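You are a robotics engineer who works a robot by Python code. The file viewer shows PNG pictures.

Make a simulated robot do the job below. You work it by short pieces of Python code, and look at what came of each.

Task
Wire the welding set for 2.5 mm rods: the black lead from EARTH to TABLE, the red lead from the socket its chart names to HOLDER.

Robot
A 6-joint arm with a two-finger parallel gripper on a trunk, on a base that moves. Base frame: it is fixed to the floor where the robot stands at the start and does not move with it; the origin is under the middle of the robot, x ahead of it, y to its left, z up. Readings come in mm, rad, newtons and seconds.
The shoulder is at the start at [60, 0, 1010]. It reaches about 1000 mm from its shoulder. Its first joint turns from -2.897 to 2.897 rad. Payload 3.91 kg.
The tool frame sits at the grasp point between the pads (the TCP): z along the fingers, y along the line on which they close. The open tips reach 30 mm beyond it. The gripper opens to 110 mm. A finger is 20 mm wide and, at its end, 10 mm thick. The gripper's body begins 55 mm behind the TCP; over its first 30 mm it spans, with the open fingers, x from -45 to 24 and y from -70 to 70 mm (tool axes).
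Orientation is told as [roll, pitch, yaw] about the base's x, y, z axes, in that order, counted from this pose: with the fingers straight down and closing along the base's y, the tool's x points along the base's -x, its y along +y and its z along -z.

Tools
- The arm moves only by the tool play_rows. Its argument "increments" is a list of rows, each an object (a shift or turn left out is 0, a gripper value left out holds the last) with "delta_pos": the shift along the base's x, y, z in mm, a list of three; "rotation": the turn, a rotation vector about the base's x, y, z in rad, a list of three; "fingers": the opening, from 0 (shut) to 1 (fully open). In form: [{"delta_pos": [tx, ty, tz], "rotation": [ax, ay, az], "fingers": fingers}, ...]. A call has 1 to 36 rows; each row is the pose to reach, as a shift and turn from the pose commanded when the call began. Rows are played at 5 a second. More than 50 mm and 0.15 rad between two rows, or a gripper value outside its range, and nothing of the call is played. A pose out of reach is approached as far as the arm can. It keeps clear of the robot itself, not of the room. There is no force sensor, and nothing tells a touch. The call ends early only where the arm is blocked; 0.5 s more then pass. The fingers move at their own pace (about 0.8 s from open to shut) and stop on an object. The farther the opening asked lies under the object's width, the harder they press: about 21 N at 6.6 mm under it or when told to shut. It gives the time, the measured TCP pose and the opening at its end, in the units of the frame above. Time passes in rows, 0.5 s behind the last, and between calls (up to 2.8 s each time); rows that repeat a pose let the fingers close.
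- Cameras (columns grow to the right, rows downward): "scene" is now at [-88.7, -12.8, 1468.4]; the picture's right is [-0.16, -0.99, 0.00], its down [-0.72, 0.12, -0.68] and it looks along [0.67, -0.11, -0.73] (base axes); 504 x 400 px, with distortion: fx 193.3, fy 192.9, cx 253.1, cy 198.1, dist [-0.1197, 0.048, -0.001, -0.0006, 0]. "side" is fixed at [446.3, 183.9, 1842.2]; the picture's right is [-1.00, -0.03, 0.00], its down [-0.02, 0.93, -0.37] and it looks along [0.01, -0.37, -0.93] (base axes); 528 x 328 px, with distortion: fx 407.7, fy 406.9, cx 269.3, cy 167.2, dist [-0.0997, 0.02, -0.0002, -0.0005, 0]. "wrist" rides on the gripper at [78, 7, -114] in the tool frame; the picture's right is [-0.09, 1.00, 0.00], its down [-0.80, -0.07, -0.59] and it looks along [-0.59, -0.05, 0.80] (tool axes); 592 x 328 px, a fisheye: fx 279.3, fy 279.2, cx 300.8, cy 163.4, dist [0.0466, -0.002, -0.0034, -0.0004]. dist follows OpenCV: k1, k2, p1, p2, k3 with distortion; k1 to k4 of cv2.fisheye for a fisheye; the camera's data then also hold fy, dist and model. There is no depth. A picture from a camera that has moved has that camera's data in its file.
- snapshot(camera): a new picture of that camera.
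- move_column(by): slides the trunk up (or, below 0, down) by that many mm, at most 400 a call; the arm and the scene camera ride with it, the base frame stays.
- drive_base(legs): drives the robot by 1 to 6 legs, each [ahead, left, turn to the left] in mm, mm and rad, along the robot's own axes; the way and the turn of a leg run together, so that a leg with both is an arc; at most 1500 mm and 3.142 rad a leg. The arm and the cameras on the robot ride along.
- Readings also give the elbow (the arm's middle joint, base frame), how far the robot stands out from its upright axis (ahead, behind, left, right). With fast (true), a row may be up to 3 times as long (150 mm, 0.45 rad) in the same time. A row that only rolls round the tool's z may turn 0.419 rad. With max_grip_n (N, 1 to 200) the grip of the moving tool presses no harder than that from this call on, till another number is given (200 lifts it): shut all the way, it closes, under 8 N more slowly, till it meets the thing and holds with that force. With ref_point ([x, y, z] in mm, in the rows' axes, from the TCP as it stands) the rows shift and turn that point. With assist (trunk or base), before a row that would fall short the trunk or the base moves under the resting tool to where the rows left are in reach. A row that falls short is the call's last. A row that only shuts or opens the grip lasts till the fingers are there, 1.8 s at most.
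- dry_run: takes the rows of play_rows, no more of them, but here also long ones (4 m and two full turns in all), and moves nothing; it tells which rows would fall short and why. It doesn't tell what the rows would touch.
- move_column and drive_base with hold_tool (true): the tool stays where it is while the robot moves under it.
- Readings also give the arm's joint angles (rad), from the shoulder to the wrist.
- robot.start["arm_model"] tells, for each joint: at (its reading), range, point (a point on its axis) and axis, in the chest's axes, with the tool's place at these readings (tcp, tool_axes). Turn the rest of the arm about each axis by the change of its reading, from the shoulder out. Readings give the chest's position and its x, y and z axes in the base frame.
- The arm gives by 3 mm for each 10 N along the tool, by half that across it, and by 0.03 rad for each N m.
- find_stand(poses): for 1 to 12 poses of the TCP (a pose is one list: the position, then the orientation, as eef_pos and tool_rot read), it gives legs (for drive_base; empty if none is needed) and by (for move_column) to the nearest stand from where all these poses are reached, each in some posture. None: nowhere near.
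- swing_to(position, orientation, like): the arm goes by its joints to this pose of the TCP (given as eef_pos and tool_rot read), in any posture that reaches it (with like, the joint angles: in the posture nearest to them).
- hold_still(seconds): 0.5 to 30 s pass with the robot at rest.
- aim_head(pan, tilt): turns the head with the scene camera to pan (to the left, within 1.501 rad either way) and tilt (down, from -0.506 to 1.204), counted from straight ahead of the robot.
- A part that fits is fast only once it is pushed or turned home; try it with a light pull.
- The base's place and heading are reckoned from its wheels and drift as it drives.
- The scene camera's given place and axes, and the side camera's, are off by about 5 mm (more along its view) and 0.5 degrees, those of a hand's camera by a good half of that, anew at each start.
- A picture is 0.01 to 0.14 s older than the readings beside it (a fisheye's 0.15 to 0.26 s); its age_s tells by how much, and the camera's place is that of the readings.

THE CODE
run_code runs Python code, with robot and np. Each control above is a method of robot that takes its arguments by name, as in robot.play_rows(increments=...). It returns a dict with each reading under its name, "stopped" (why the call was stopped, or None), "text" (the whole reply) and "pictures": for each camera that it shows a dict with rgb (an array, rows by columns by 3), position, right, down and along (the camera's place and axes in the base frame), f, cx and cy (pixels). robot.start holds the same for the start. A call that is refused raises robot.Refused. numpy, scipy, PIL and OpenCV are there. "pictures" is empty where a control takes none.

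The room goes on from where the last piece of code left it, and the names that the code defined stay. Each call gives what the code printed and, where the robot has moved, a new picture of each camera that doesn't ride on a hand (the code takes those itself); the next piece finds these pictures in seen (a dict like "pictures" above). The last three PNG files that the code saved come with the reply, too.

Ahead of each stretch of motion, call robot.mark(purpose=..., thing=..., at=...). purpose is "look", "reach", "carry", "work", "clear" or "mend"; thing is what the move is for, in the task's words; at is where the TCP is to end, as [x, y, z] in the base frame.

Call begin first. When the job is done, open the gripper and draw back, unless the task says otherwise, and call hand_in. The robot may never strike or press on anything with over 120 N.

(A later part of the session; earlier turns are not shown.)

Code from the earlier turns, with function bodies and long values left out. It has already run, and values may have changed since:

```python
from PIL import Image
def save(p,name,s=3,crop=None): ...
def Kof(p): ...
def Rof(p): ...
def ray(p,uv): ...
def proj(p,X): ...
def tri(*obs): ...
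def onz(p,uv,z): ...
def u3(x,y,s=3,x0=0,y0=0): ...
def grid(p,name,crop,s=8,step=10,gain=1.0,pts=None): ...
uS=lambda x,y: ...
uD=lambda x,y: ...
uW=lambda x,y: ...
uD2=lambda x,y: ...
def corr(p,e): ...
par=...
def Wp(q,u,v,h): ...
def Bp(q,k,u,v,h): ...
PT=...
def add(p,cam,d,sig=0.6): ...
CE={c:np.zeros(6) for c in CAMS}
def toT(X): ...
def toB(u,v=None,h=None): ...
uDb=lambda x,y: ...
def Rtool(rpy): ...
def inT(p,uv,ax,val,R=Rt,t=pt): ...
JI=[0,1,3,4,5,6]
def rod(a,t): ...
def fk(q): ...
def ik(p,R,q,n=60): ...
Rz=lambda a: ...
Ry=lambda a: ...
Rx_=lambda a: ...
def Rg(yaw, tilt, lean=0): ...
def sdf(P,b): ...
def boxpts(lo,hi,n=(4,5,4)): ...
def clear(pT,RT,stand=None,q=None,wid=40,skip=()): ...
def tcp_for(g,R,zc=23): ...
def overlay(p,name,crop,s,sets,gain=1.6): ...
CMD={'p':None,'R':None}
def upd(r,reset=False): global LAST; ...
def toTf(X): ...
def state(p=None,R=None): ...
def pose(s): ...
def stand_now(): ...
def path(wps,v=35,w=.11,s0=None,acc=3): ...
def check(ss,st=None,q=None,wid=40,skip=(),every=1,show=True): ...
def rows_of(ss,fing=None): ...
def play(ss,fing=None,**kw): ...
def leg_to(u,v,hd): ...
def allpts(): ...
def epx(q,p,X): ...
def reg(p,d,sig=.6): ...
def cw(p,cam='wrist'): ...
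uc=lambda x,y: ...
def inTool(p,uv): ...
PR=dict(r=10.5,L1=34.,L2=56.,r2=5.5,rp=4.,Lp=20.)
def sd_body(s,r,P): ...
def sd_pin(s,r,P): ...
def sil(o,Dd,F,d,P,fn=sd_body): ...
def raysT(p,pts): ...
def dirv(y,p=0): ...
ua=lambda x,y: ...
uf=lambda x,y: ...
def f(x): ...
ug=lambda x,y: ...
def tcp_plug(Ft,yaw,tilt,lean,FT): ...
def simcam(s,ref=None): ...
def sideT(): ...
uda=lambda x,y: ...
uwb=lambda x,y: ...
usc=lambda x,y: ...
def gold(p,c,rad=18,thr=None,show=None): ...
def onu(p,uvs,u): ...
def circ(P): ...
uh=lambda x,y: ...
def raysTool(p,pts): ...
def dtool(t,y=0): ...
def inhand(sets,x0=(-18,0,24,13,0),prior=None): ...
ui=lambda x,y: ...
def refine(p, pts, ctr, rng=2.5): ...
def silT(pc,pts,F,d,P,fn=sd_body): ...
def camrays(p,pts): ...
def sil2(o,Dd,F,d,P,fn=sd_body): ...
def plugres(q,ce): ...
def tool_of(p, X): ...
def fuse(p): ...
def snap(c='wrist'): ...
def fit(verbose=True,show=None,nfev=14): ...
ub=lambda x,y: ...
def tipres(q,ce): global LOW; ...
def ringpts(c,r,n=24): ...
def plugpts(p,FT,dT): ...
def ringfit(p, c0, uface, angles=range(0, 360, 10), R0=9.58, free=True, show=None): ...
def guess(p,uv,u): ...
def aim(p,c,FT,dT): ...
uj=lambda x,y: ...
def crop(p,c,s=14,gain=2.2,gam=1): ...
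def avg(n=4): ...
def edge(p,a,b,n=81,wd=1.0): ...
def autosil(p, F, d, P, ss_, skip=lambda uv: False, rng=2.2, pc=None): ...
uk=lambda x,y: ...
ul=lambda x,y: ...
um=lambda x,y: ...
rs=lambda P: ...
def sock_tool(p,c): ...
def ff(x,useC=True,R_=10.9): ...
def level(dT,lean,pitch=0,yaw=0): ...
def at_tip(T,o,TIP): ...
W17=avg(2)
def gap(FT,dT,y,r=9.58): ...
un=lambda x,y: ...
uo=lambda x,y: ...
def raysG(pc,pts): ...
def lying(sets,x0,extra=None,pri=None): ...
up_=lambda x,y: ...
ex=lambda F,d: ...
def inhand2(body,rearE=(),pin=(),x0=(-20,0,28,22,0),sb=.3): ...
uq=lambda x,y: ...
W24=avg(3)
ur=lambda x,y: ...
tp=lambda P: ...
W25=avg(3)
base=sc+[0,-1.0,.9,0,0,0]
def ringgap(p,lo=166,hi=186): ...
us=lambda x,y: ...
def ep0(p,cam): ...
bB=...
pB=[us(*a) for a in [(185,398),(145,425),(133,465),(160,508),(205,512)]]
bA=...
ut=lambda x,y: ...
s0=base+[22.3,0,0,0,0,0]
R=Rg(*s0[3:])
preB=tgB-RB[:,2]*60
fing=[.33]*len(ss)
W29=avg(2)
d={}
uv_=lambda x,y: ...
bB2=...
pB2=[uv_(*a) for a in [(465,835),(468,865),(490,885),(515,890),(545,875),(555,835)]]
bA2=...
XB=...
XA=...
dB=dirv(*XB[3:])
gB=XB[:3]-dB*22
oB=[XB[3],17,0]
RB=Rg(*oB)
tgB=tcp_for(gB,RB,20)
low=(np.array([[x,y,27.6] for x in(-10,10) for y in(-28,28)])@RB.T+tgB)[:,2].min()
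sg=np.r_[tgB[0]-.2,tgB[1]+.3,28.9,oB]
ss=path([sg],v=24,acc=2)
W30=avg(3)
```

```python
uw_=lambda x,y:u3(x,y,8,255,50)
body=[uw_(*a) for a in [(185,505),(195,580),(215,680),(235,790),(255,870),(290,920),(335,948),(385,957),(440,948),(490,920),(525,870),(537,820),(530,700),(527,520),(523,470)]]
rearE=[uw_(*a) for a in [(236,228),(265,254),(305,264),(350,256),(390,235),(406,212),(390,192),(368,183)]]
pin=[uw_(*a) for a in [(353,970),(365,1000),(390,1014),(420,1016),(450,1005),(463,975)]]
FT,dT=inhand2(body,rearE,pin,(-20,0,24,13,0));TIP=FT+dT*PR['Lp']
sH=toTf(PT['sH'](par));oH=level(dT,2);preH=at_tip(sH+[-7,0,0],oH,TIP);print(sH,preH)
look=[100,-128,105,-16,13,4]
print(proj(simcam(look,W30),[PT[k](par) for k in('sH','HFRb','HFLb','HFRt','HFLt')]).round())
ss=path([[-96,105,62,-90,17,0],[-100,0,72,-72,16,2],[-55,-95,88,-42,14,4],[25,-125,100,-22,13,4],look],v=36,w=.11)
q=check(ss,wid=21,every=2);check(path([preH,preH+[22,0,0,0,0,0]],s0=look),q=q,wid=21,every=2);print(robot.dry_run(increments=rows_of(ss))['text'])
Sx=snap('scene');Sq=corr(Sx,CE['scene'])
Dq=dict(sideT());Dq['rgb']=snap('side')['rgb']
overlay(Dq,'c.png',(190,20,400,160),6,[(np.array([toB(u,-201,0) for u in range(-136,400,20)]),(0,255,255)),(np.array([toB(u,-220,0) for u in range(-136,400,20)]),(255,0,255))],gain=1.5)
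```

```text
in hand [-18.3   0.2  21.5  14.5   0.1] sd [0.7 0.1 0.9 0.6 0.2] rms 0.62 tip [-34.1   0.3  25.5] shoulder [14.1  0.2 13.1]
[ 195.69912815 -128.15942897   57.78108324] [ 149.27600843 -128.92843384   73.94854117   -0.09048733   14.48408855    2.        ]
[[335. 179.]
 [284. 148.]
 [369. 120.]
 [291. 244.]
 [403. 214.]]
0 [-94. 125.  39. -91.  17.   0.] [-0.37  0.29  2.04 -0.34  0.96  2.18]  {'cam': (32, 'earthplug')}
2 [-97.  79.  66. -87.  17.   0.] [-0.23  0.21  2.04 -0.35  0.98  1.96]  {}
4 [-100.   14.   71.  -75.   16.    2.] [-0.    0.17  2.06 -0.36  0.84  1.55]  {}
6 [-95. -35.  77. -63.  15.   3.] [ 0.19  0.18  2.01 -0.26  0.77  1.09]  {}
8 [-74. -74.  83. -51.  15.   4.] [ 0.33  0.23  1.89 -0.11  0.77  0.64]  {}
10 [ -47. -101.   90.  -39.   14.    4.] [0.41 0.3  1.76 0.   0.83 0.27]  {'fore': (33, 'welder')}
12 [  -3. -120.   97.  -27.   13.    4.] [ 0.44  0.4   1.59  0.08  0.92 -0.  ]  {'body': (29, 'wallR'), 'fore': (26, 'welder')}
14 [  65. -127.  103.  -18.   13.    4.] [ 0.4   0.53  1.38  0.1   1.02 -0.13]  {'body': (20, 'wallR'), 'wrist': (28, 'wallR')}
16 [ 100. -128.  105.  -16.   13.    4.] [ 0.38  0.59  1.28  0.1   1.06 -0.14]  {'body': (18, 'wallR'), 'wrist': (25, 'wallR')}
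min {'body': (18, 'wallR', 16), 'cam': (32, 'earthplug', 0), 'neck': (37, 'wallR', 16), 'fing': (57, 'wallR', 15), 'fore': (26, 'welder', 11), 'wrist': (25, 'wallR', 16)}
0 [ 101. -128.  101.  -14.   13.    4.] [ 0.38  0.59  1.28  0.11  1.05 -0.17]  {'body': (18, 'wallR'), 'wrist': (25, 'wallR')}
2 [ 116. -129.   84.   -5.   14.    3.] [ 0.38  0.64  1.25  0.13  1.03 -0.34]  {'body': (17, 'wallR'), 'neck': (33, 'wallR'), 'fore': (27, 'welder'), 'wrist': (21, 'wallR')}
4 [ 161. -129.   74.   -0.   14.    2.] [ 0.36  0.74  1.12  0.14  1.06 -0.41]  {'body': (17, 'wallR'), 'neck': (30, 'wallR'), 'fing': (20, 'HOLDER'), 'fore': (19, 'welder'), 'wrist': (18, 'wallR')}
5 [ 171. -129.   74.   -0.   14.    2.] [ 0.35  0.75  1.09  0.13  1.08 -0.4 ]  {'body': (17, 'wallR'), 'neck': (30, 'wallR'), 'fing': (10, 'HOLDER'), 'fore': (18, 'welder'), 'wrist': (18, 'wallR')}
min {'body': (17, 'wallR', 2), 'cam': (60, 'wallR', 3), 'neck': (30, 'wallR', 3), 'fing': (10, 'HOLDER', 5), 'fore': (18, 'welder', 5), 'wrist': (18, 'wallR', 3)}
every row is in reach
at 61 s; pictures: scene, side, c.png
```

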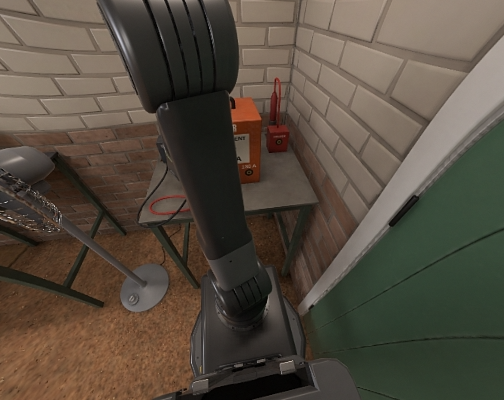

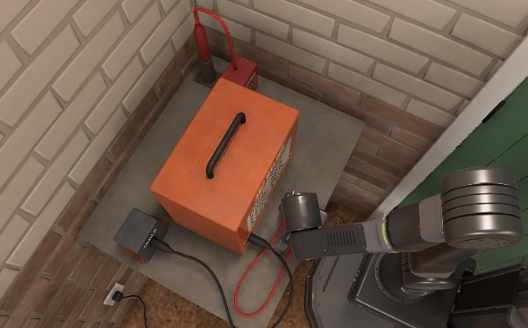

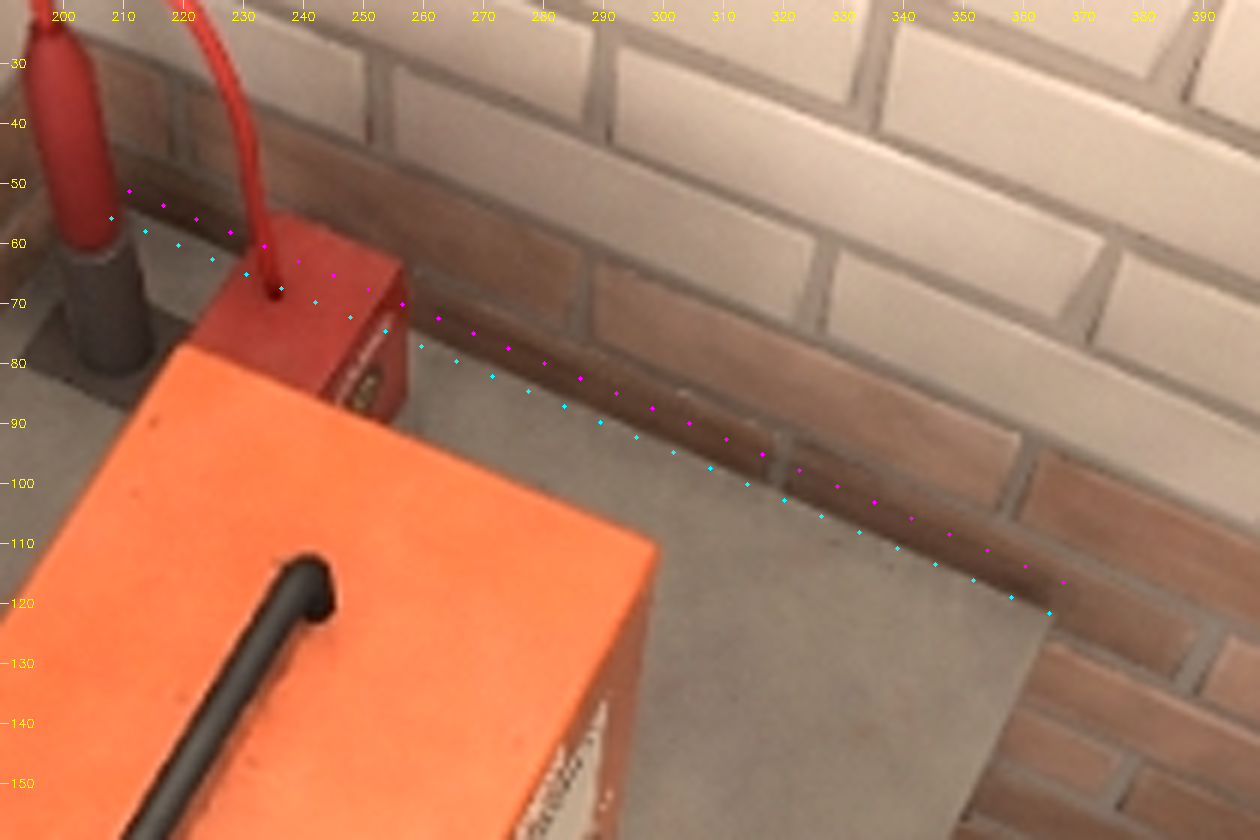

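```python
preH=at_tip(sH+[-11.5,0,.5],oH,TIP)
ss=path([[-96,105,62,-90,17,0],[-100,0,72,-72,16,2],[-55,-95,80,-42,15,4],[30,-125,80,-14,14.5,3],preH+[-40,0,2,-2,0,0],preH],v=36,w=.11)
check(ss,wid=21,show=False);print(len(ss))
robot.mark(purpose='carry',thing='red lead to HOLDER',at=toB(preH[:3]+[26,0,0]).round().tolist())
play(ss)
_=snap();W31=avg(3)
grid(W31,'a.png',(235,50,385,205),7,gain=1.6,pts=np.r_[plugpts(W31,FT,dT)[32:],proj(cw(W31),ringpts(sH,9.58,12))])
grid(snap('side'),'c.png',(180,40,400,328),4,gain=1.4)
```

```text
min {'body': (17, 'wallR', 17), 'cam': (32, 'earthplug', 0), 'neck': (30, 'wallR', 18), 'fing': (36, 'HOLDER', 18), 'fore': (19, 'welder', 12), 'wrist': (18, 'wallR', 18)}
19
t 66.0 stopped None state [ 144.3 -127.9   72.9   -0.2   14.6    2.2] err [-0.5  1.1 -1.6 -0.1  0.1  0.2] w 20.9 q [0.367, 0.698, 0.0, 1.185, 0.147, 1.033, -0.422] chest [10.7, 49.2, 880.8]
at 66 s; pictures: scene, side, a.png, c.png
```

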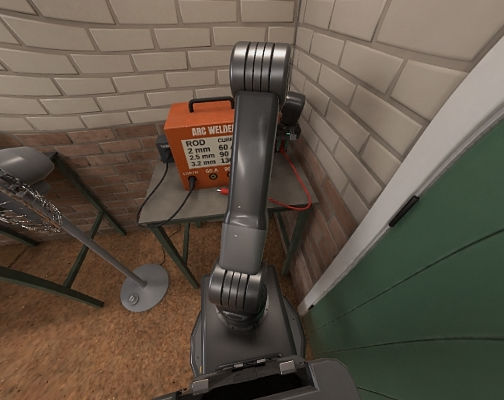

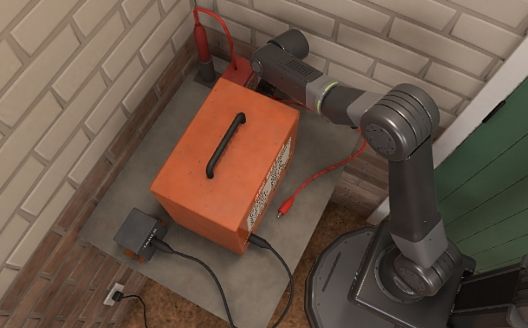

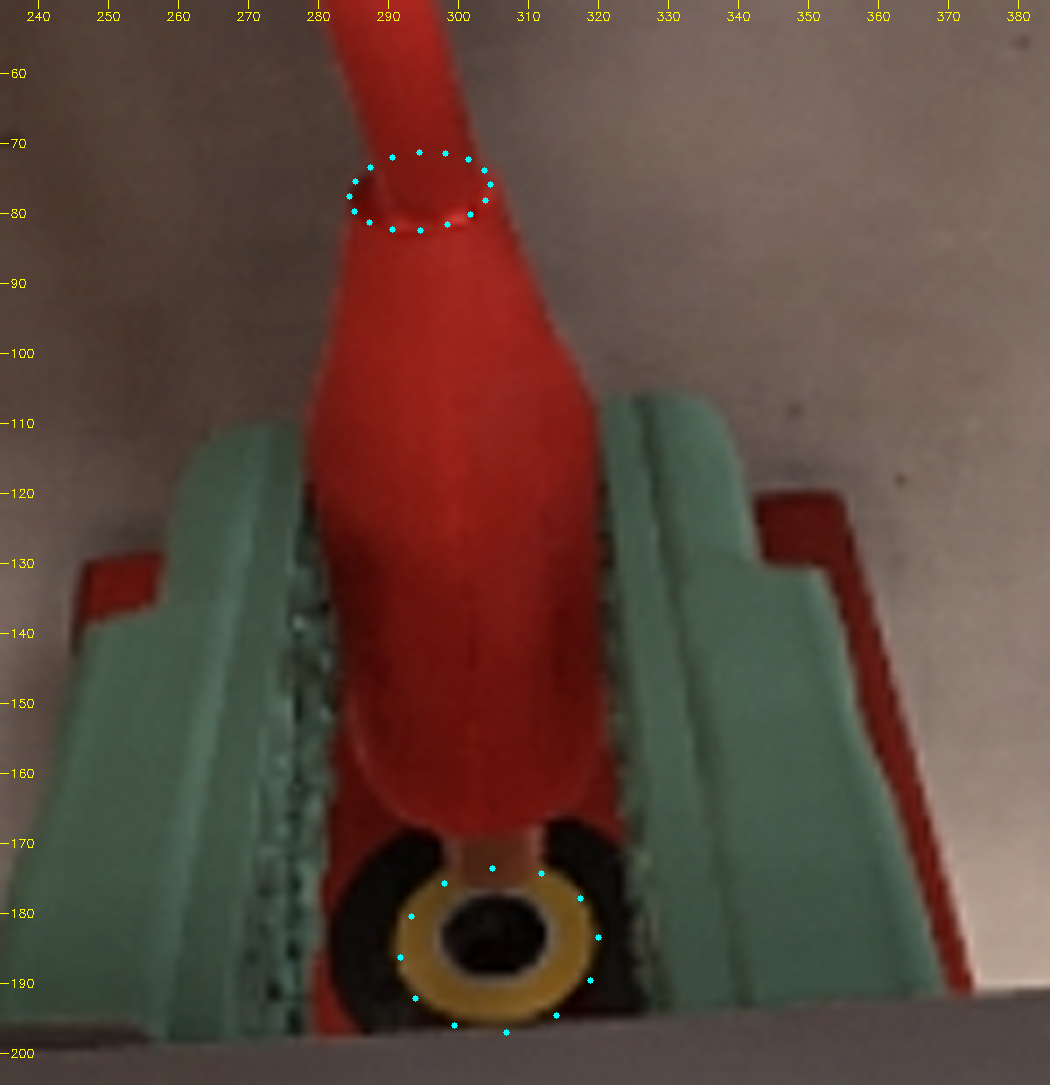

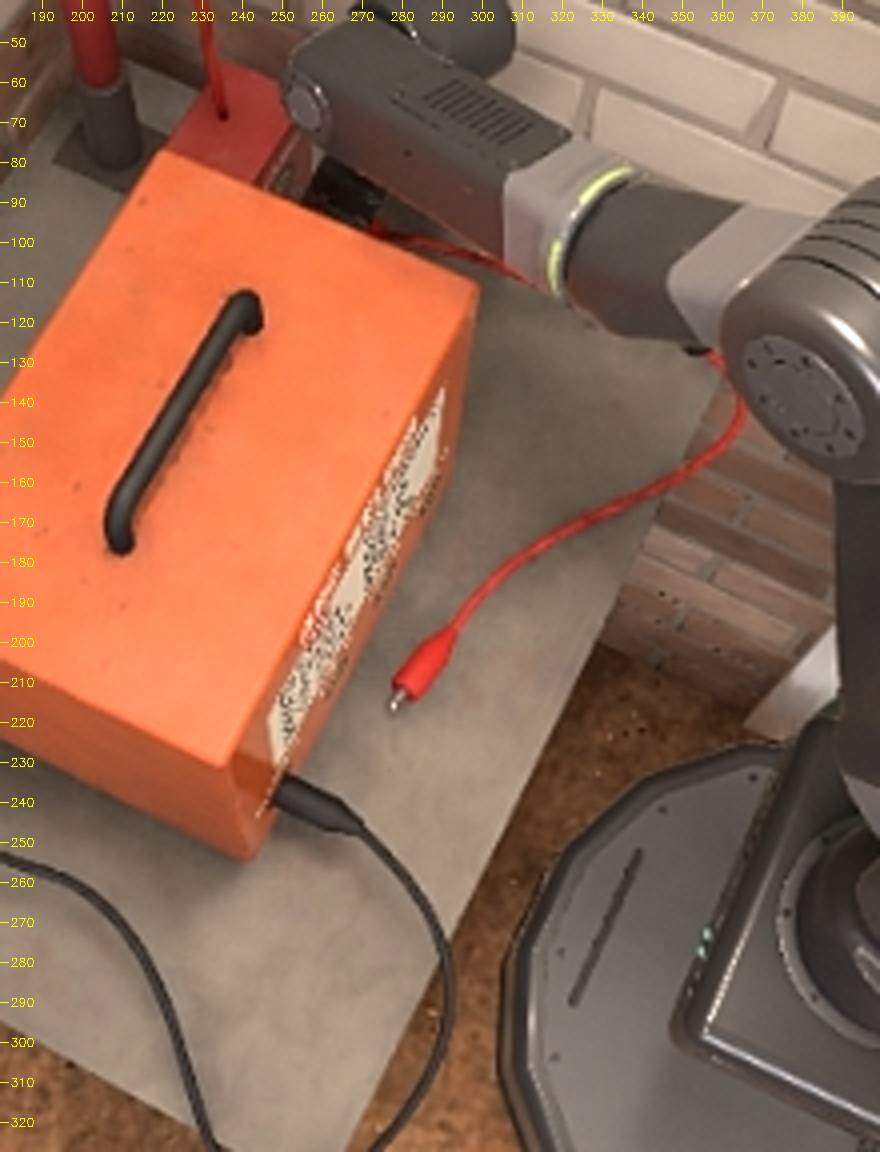

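```python
ux=lambda x,y:u3(x,y,7,235,50)
a,b=[toT(onz(cw(W31),ux(*p),par['zt'])) for p in ((82,562),(843,490))];print(a,b,'face yaw',np.degrees(np.arctan2(-(b-a)[0],(b-a)[1])))
ang=list(range(-50,61,6))+list(range(120,231,6))
c31=ringfit(W31,sH,sH[0],angles=ang);e=aim(W31,c31,FT,dT)
c31f=ringfit(W31,sH,sH[0]+.7,angles=ang,free=False);ef=aim(W31,c31f,FT,dT)
for n,p in dict(W30=W30,W31=W31).items(): print(n,edge(p,(305,164),(305,173))[1].round(2),edge(p,(278,92),(287,92))[0].round(2),edge(p,(306,92),(316,92))[0].round(2))
```

```text
[ 193.5 -172.2   -0. ] [195.  -83.8  -0. ] face yaw -0.9721201615042316
ring [ 194.95 -128.51   57.06] 38 rms 0.16 px [305.1 183.5]
tip [ 183.5 -127.1   56. ] socket - tip [11.5 -1.4  1. ] plug yaw,pitch [-0.2  0.1]
ring [ 196.4  -128.55   56.1 ] 38 rms 0.17 px [305.1 183.5]
tip [ 183.5 -127.1   56. ] socket - tip [12.9 -1.4  0.1] plug yaw,pitch [-0.2  0.1]
W30 169.06 281.83 311.49
W31 165.42 283.37 312.35
at 66 s; pictures: none, as the robot has not moved
```

```python
sc=state(CMD['p'],CMD['R']);base=sc+[0,-1.3,1.0,-.3,0,0]
robot.mark(purpose='work',thing='red lead into HOLDER',at=toB(base[:3]+[26,0,0]).round().tolist())
play([base+[x,0,0,0,0,0] for x in (3,7,10,12.5,15,17.5)])
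_=snap();W32=avg(2)
c32=ringfit(W32,guess(W32,(305,167),195),195,angles=range(10,171,6),free=False);e=aim(W32,c32,FT,dT)
grid(W32,'a.png',(255,60,355,200),8,gain=2.2,pts=plugpts(W32,FT,dT)[32:])
```

```text
t 67.6 stopped None state [ 158.6 -129.4   74.9   -0.2   14.6    2.3] err [-3.6  0.8 -0.6  0.2  0.1  0.3] w 20.9 q [0.36, 0.73, 0.0, 1.126, 0.143, 1.065, -0.41] chest [9.4, 51.5, 881.1]
ring [ 195.   -129.45   58.58] 17 rms 0.12 px [305.  168.3]
tip [ 198.5 -129.2   58.8] socket - tip [-3.5 -0.3 -0.2] plug yaw,pitch [-0.1  0.1]
at 68 s; pictures: scene, side, a.png
```

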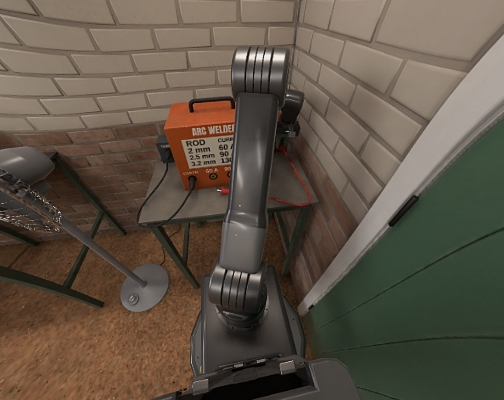

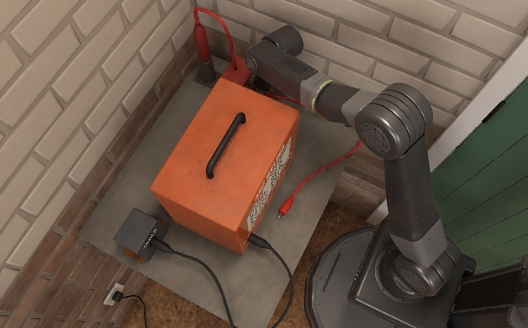

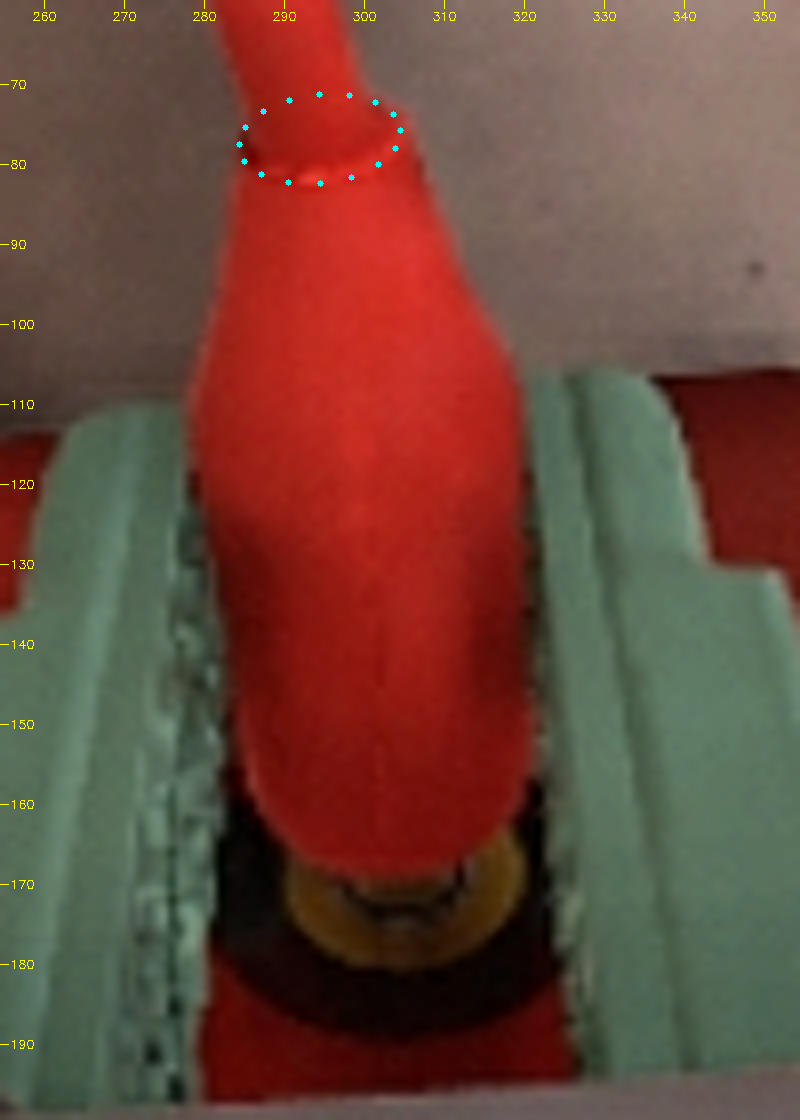

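```python
u0=state()[0]
play([base+[x,0,0,0,0,0] for x in (20,22.5,25)])
if state()[0]-u0>4:
    play([base+[x,0,0,0,0,0] for x in (28,31,33.5)])
_=snap();W33=avg(2)
def ringgap(p,lo,hi):
    g=p['rgb'][...,0].astype(float);q=dict(p);q['rgb']=np.dstack([g]*3);y=edge(q,(305,lo),(305,hi),n=161,wd=1.5)[1];return round(y,2),gap(FT,dT,y,15.7)
print(ringgap(W32,184,194),ringgap(W33,173,186))
grid(W33,'a.png',(255,60,355,200),8,gain=2.2,pts=plugpts(W33,FT,dT)[32:])
```

```text
t 68.4 stopped None state [ 164.1 -130.8   76.1   -0.3   14.     2.5] err [-5.7 -0.5  0.6  0.1 -0.5  0.5] w 20.9 q [0.356, 0.744, 0.0, 1.1, 0.136, 1.089, -0.4] chest [9.8, 50.7, 881.0]
t 69.1 stopped None state [ 168.2 -129.1   75.8   -0.3   13.5    2.3] err [-10.1   1.1   0.3   0.1  -1.    0.3] w 20.9 q [0.353, 0.757, 0.0, 1.075, 0.133, 1.107, -0.394] chest [8.8, 50.5, 881.0]
(np.float64(189.88), 13.0) (np.float64(180.23), 3.1)
at 69 s; pictures: scene, side, a.png
```

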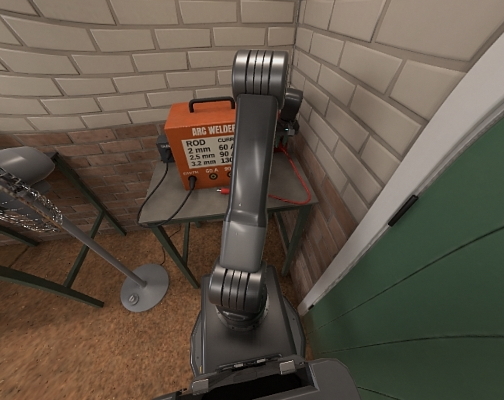

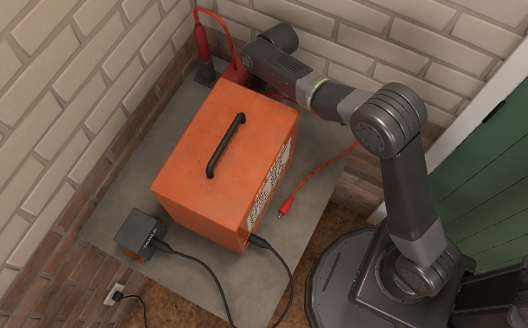

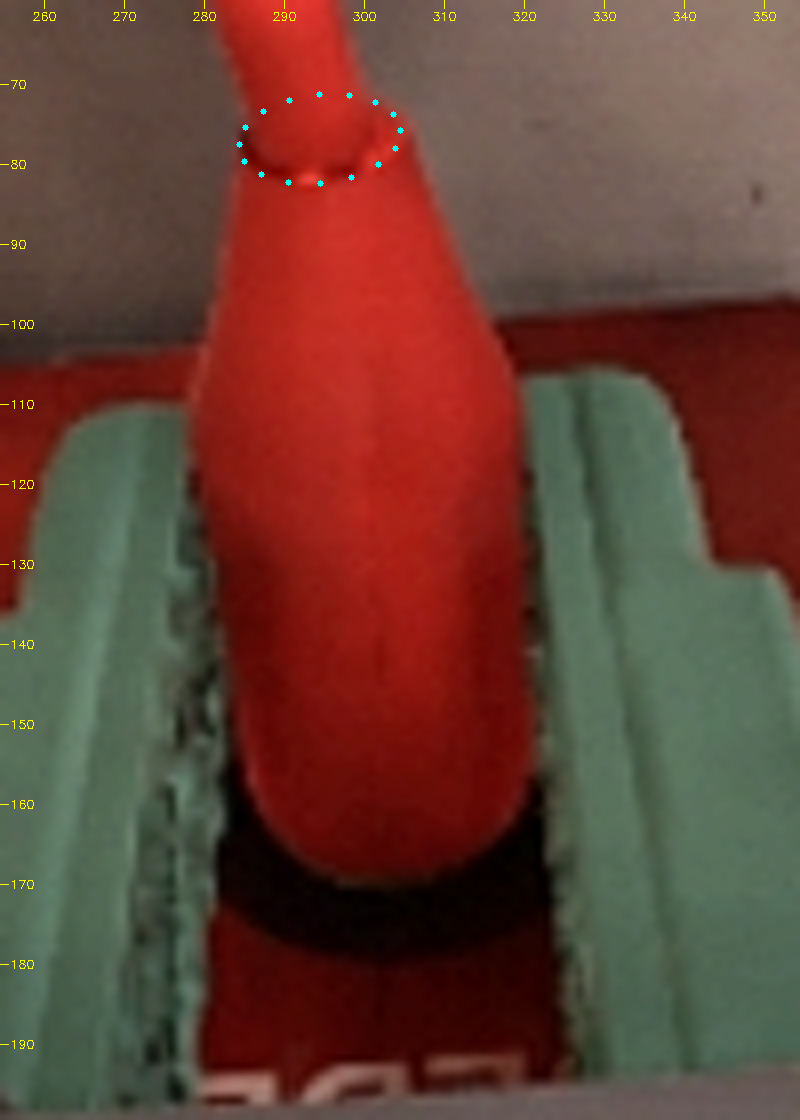

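```python
lum=lambda p:(p['rgb'][163:185,302:308].astype(float)@[.3,.59,.11]).mean(1).round(1)
print(lum(W30));print(lum(W33));print(W33['rgb'][165:176,303:307].mean(1).round().T)
play([base+[x,0,0,0,0,0] for x in (28.5,24.5,21.5)])
_=snap();W34=avg(3);print(lum(W34))
im=np.hstack([crop(p,(280,150,330,200),12,4,.8) for p in (W17,W33,W34)]);Image.fromarray(im).save('a.png')
D34=snap('side');grid(D34,'c.png',(255,165,335,245),11,gain=1.4);S34=snap('scene');grid(S34,'b.png',(170,150,320,225),9,gain=1.5)
```

```text
[ 55.5  57.2  58.1  58.6  58.5  56.8  75.4  96.7 100.2  99.9 100.7 101.3 102.6 103.4 104.8 104.5 105.1 105.  106.1 107.4 108.2 109.1]
[14.9 13.9 13.5 13.2 12.6 11.2 10.   7.6  2.9  1.5  1.8  1.5  2.   3.1  2.9  2.8  3.7  5.2  8.   8.   8.3  8.7]
[[38. 37. 35. 30. 23. 16.  7.  4.  4.  4.  6.]
 [ 3.  4.  3.  4.  4.  5.  2.  1.  1.  1.  1.]
 [ 2.  2.  2.  2.  2.  2.  0.  0.  0.  0.  0.]]
t 70.0 stopped None state [ 167.1 -129.8   75.5   -0.1   14.5    2.2] err [0.8 0.4 0.  0.2 0.  0.2] w 20.9 q [0.356, 0.742, 0.0, 1.101, 0.14, 1.075, -0.401] chest [12.1, 49.1, 882.3]
[14.6 13.8 13.2 12.5 11.4 10.2  9.6  7.4  1.5  1.6  2.1  2.2  2.4  2.8  2.6  2.8  6.   8.9  8.7  8.2  9.   9.5]
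at 70 s; pictures: scene, side, a.png, c.png, b.png
```

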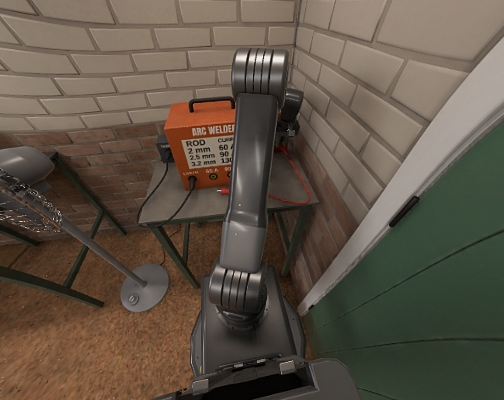

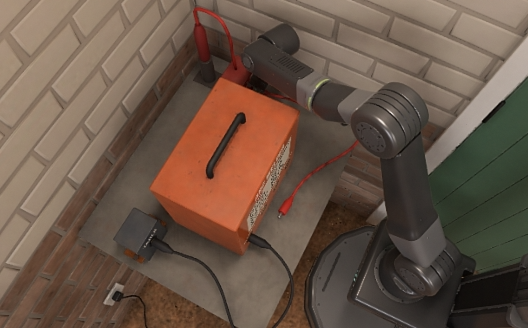

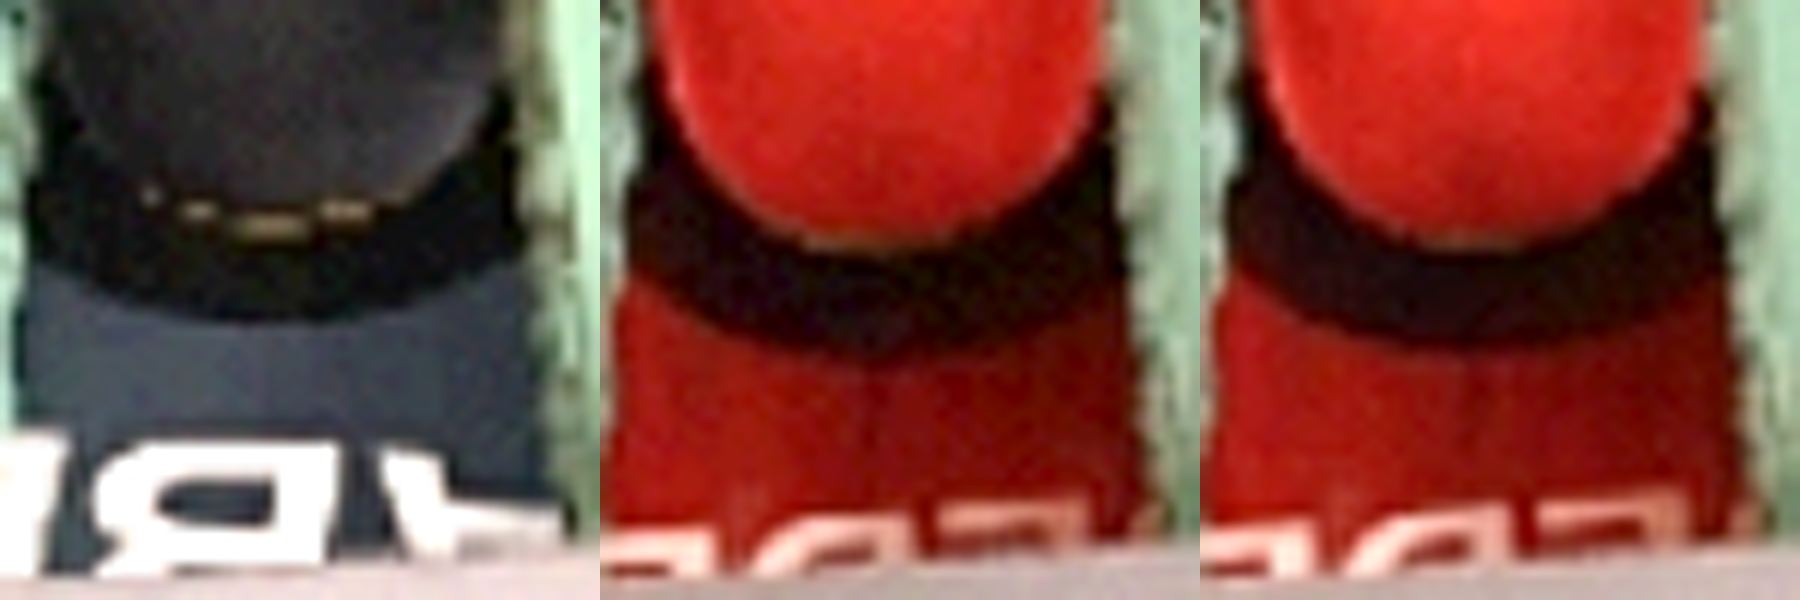

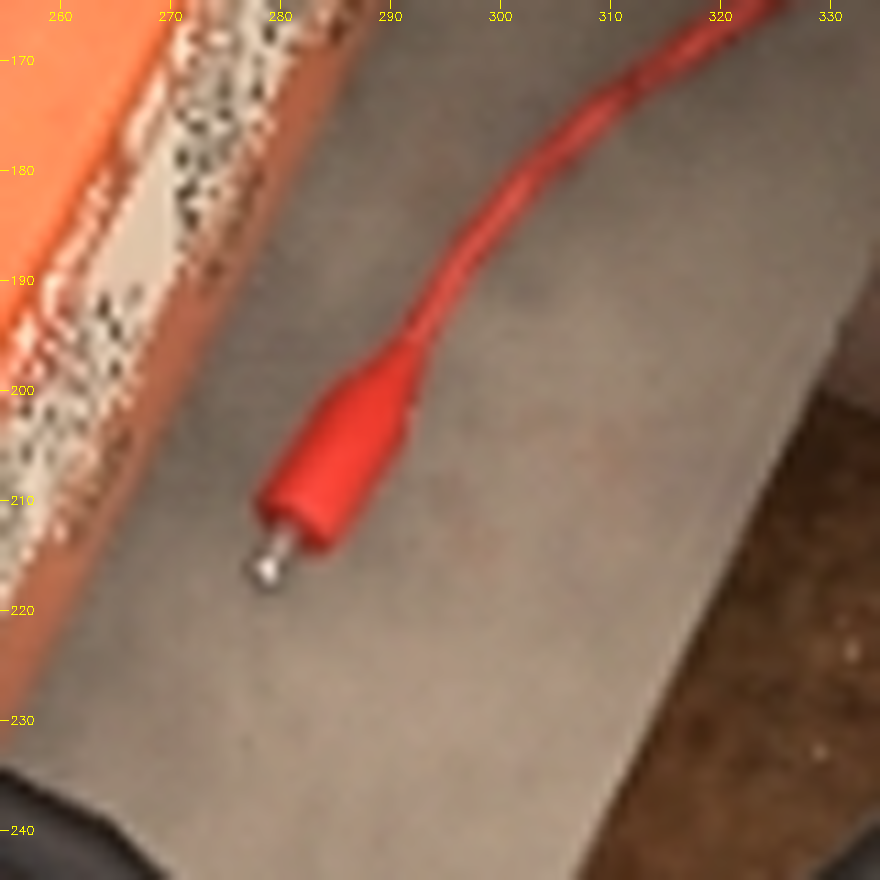

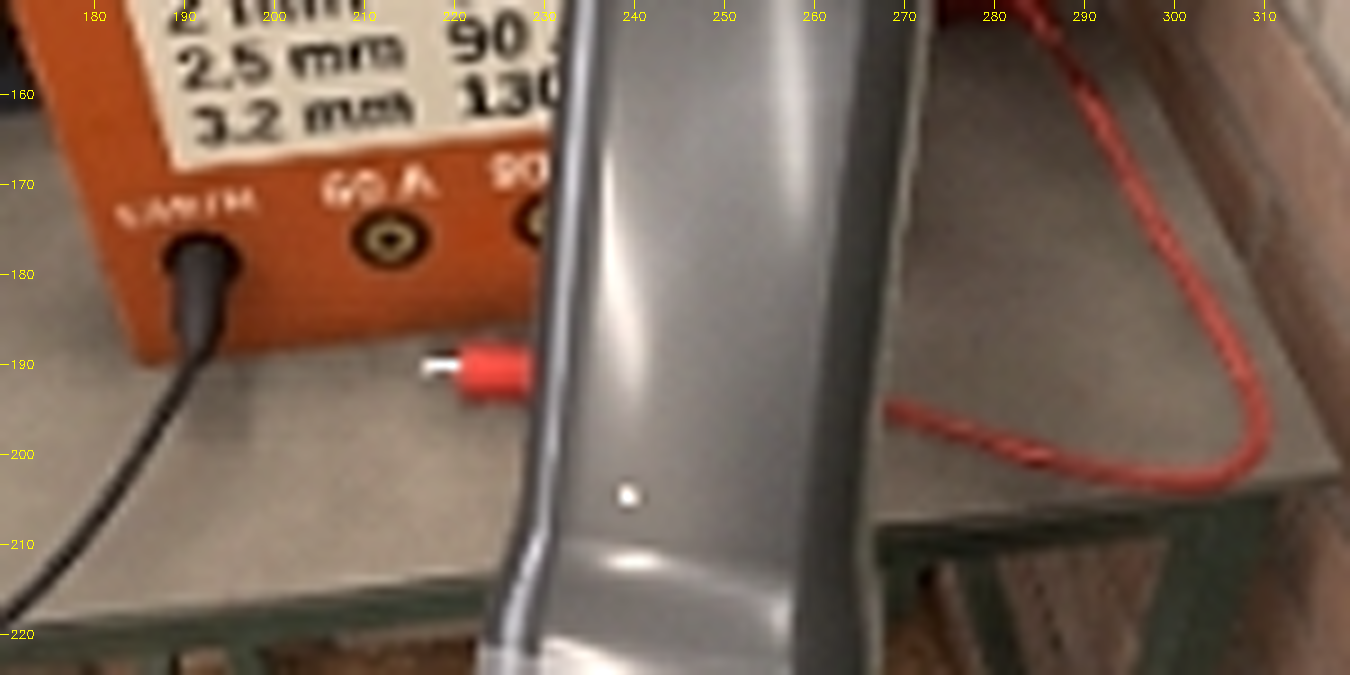

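```python
uy=lambda x,y:u3(x,y,11,255,165);uz=lambda x,y:u3(x,y,9,170,150)
Ds=sideT();Sq=corr(S34,CE['scene'])
print([(k,(proj(Sq,PT[k](par))-np.array(uv)).round(1)) for k,uv in (('s60',uz(391,239)),('sE',uz(203,260)),('wFLb',uz(140,366)))])
for h in (11,16): print(h,[toT(onz(Ds,uy(*a),par['zt']+h)) for a in ((258,592),(292,525),(412,345))])
print('tip',toT(tri((Ds,uy(260,588)),(Sq,uz(422,366)))[0]),'front',toT(tri((Ds,uy(292,525)),(Sq,uz(456,370)))[0]))
XA=np.array([-41.,152,14,83,8]);dA=dirv(*XA[3:]);gA=XA[:3]-dA*23
for yaw in (83,75):
  for tilt in (28,34):
    for lean in (-8,-12,-16):
        R=Rg(yaw,tilt,lean);q,e,o=clear(tcp_for(gA,R,22),R,stand_now(),[0,.3,0,2,0,1,-1],34);print(yaw,tilt,lean,q[JI].round(2),round(e),{k:x for k,x in o.items() if x[0]<35})
```

```text
[('s60', array([-0.7,  0.2])), ('sE', array([-0.9,  0.4])), ('wFLb', array([-1.1,  0.7]))]
11 [array([-38.4, 171.7,  11. ]), array([-38.4, 153.4,  11. ]), array([-44.8, 100.3,  11. ])]
16 [array([-38.9, 173. ,  16. ]), array([-38.9, 154.8,  16. ]), array([-45.2, 101.9,  16. ])]
tip [-38.3 170.4  18.8] front [-38.9 154.7  16. ]
83 28 -8 [ 0.14  0.36  1.87  0.65  0.9  -2.03] 0 {'body': (1, 'welder'), 'neck': (31, 'welder'), 'fing': (15, 'welder'), 'fore': (11, 'welder'), 'wrist': (16, 'welder')}
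83 28 -12 [ 0.15  0.34  1.9   0.69  0.84 -2.11] 0 {'body': (7, 'welder'), 'fing': (16, 'welder'), 'fore': (23, 'welder'), 'wrist': (28, 'welder')}
83 28 -16 [ 0.16  0.32  1.93  0.74  0.78 -2.19] 0 {'body': (12, 'welder'), 'fing': (15, 'welder')}
83 34 -8 [ 0.22  0.39  1.85  0.75  0.98 -2.17] 0 {'body': (1, 'welder'), 'neck': (31, 'welder'), 'fing': (16, 'welder'), 'fore': (6, 'welder'), 'wrist': (12, 'welder')}
83 34 -12 [ 0.23  0.37  1.88  0.8   0.93 -2.25] 0 {'body': (7, 'welder'), 'fing': (16, 'welder'), 'fore': (17, 'welder'), 'wrist': (23, 'welder')}
83 34 -16 [ 0.24  0.36  1.91  0.85  0.88 -2.34] 0 {'body': (11, 'welder'), 'fing': (15, 'welder'), 'fore': (28, 'welder'), 'wrist': (34, 'welder')}
75 28 -8 [ 0.13  0.33  1.91  0.66  0.82 -1.92] 0 {'body': (4, 'welder'), 'fing': (14, 'welder'), 'fore': (25, 'welder'), 'wrist': (29, 'welder')}
75 28 -12 [ 0.13  0.31  1.94  0.7   0.75 -1.98] 0 {'body': (10, 'welder'), 'fing': (15, 'welder')}
75 28 -16 [ 0.13  0.29  1.97  0.75  0.69 -2.06] 0 {'body': (16, 'welder'), 'fing': (15, 'welder')}
75 34 -8 [ 0.21  0.36  1.89  0.79  0.89 -2.08] 0 {'body': (6, 'welder'), 'fing': (15, 'welder'), 'fore': (22, 'welder'), 'wrist': (28, 'welder')}
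75 34 -12 [ 0.22  0.34  1.92  0.84  0.84 -2.16] 0 {'body': (12, 'welder'), 'fing': (15, 'welder'), 'fore': (33, 'welder')}
75 34 -16 [ 0.22  0.32  1.95  0.89  0.79 -2.25] 0 {'body': (17, 'welder'), 'fing': (15, 'welder')}
at 70 s; pictures: none, as the robot has not moved
```

```python
s0=base+[23,0,0,0,0,0];R=Rg(*s0[3:])
XA=np.array([-38.9,154.7,16,84,12]);dA=dirv(*XA[3:]);gA=XA[:3]-dA*23;oA=[74,32,-12];RA=Rg(*oA);tgA=tcp_for(gA,RA,22);preA=tgA-RA[:,2]*62
ss=np.r_[[s0,s0],path([np.r_[s0[:3]-R[:,2]*42,s0[3:]],[40,-126,140,4,17,2],[-65,-70,140,28,24,-3],[-82,30,120,58,30,-9],np.r_[preA,oA]],s0=s0,v=42,w=.125,acc=2)]
check(ss[3:],wid=36,every=2);print(len(ss),robot.dry_run(increments=rows_of(ss))['text'])
print(proj(simcam(ss[-1],W30),[toB(XA[:3]),toB(XA[:3]-dA*55)]).round())
```

```text
0 [ 142. -131.  125.   -0.   15.    2.] [ 0.37  0.65  1.12  0.14  1.15 -0.41]  {'body': (15, 'wallR'), 'neck': (28, 'wallR'), 'wrist': (16, 'wallR')}
2 [  63. -128.  139.    3.   16.    2.] [ 0.44  0.48  1.34  0.18  1.09 -0.54]  {'body': (16, 'wallR'), 'neck': (29, 'wallR'), 'wrist': (17, 'wallR')}
4 [ -13. -110.  140.   12.   20.    1.] [ 0.5   0.31  1.56  0.27  1.03 -0.81]  {'body': (27, 'wallR'), 'wrist': (29, 'wallR')}
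6 [-59. -79. 140.  24.  23.  -2.] [ 0.53  0.19  1.69  0.36  1.01 -1.13]  {}
8 [-74. -42. 138.  38.  26.  -5.] [ 0.51  0.14  1.76  0.46  1.03 -1.39]  {}
10 [-81.   3. 128.  51.  29.  -8.] [ 0.46  0.11  1.83  0.54  1.03 -1.62]  {}
12 [-79.  53. 109.  64.  31. -10.] [ 0.37  0.12  1.88  0.62  1.02 -1.84]  {}
14 [-68.  94.  81.  74.  32. -12.] [ 0.27  0.19  1.9   0.7   0.96 -2.01]  {'body': (29, 'welder'), 'fing': (31, 'welder')}
min {'body': (15, 'wallR', 0), 'cam': (53, 'wallR', 3), 'neck': (28, 'wallR', 0), 'fing': (31, 'welder', 14), 'fore': (54, 'welder', 0), 'wrist': (16, 'wallR', 0)}
18 every row is in reach
[[307. 109.]
 [291.  53.]]
at 70 s; pictures: scene, side
```

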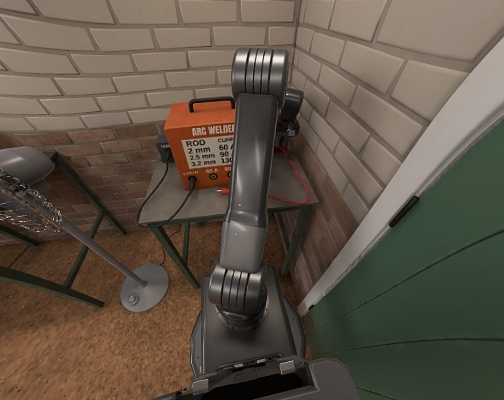

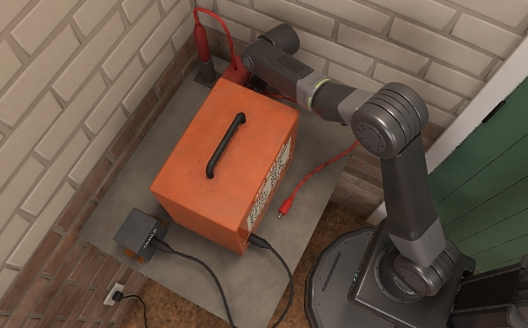

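```python
robot.mark(purpose='clear',thing='red lead in HOLDER',at=toB(s0[:3]-R[:,2]*42).round().tolist())
play([s0,s0],[0.,.32])
robot.mark(purpose='reach',thing='red lead, second plug',at=toB(tgA).round().tolist())
play(ss[2:],.32)
_=snap();W35=avg(3);grid(W35,'w.png',(0,0,592,328),3,step=20,gain=1.2,pts=proj(cw(W35),allpts()))
grid(W35,'a.png',(250,20,360,140),10,gain=1.3)
grid(snap('scene'),'b.png',(150,90,330,230),7,gain=1.5)
```

```text
t 71.0 stopped None state [ 166.7 -131.7   74.3   -0.2   14.6    2.3] err [-1.1 -1.4 -1.2  0.2  0.1  0.3] w 36.1 q [0.356, 0.742, 0.0, 1.101, 0.141, 1.073, -0.401] chest [10.7, 49.6, 881.2]
t 75.2 stopped None state [-67.2  93.1  80.6  73.8  32.2 -11.9] err [ 0.5 -0.5 -0.3 -0.2  0.2  0.1] w 36.1 q [0.264, 0.199, 0.0, 1.892, 0.7, 0.965, -2.0] chest [9.4, 51.8, 880.9]
at 75 s; pictures: scene, side, w.png, a.png, b.png
```

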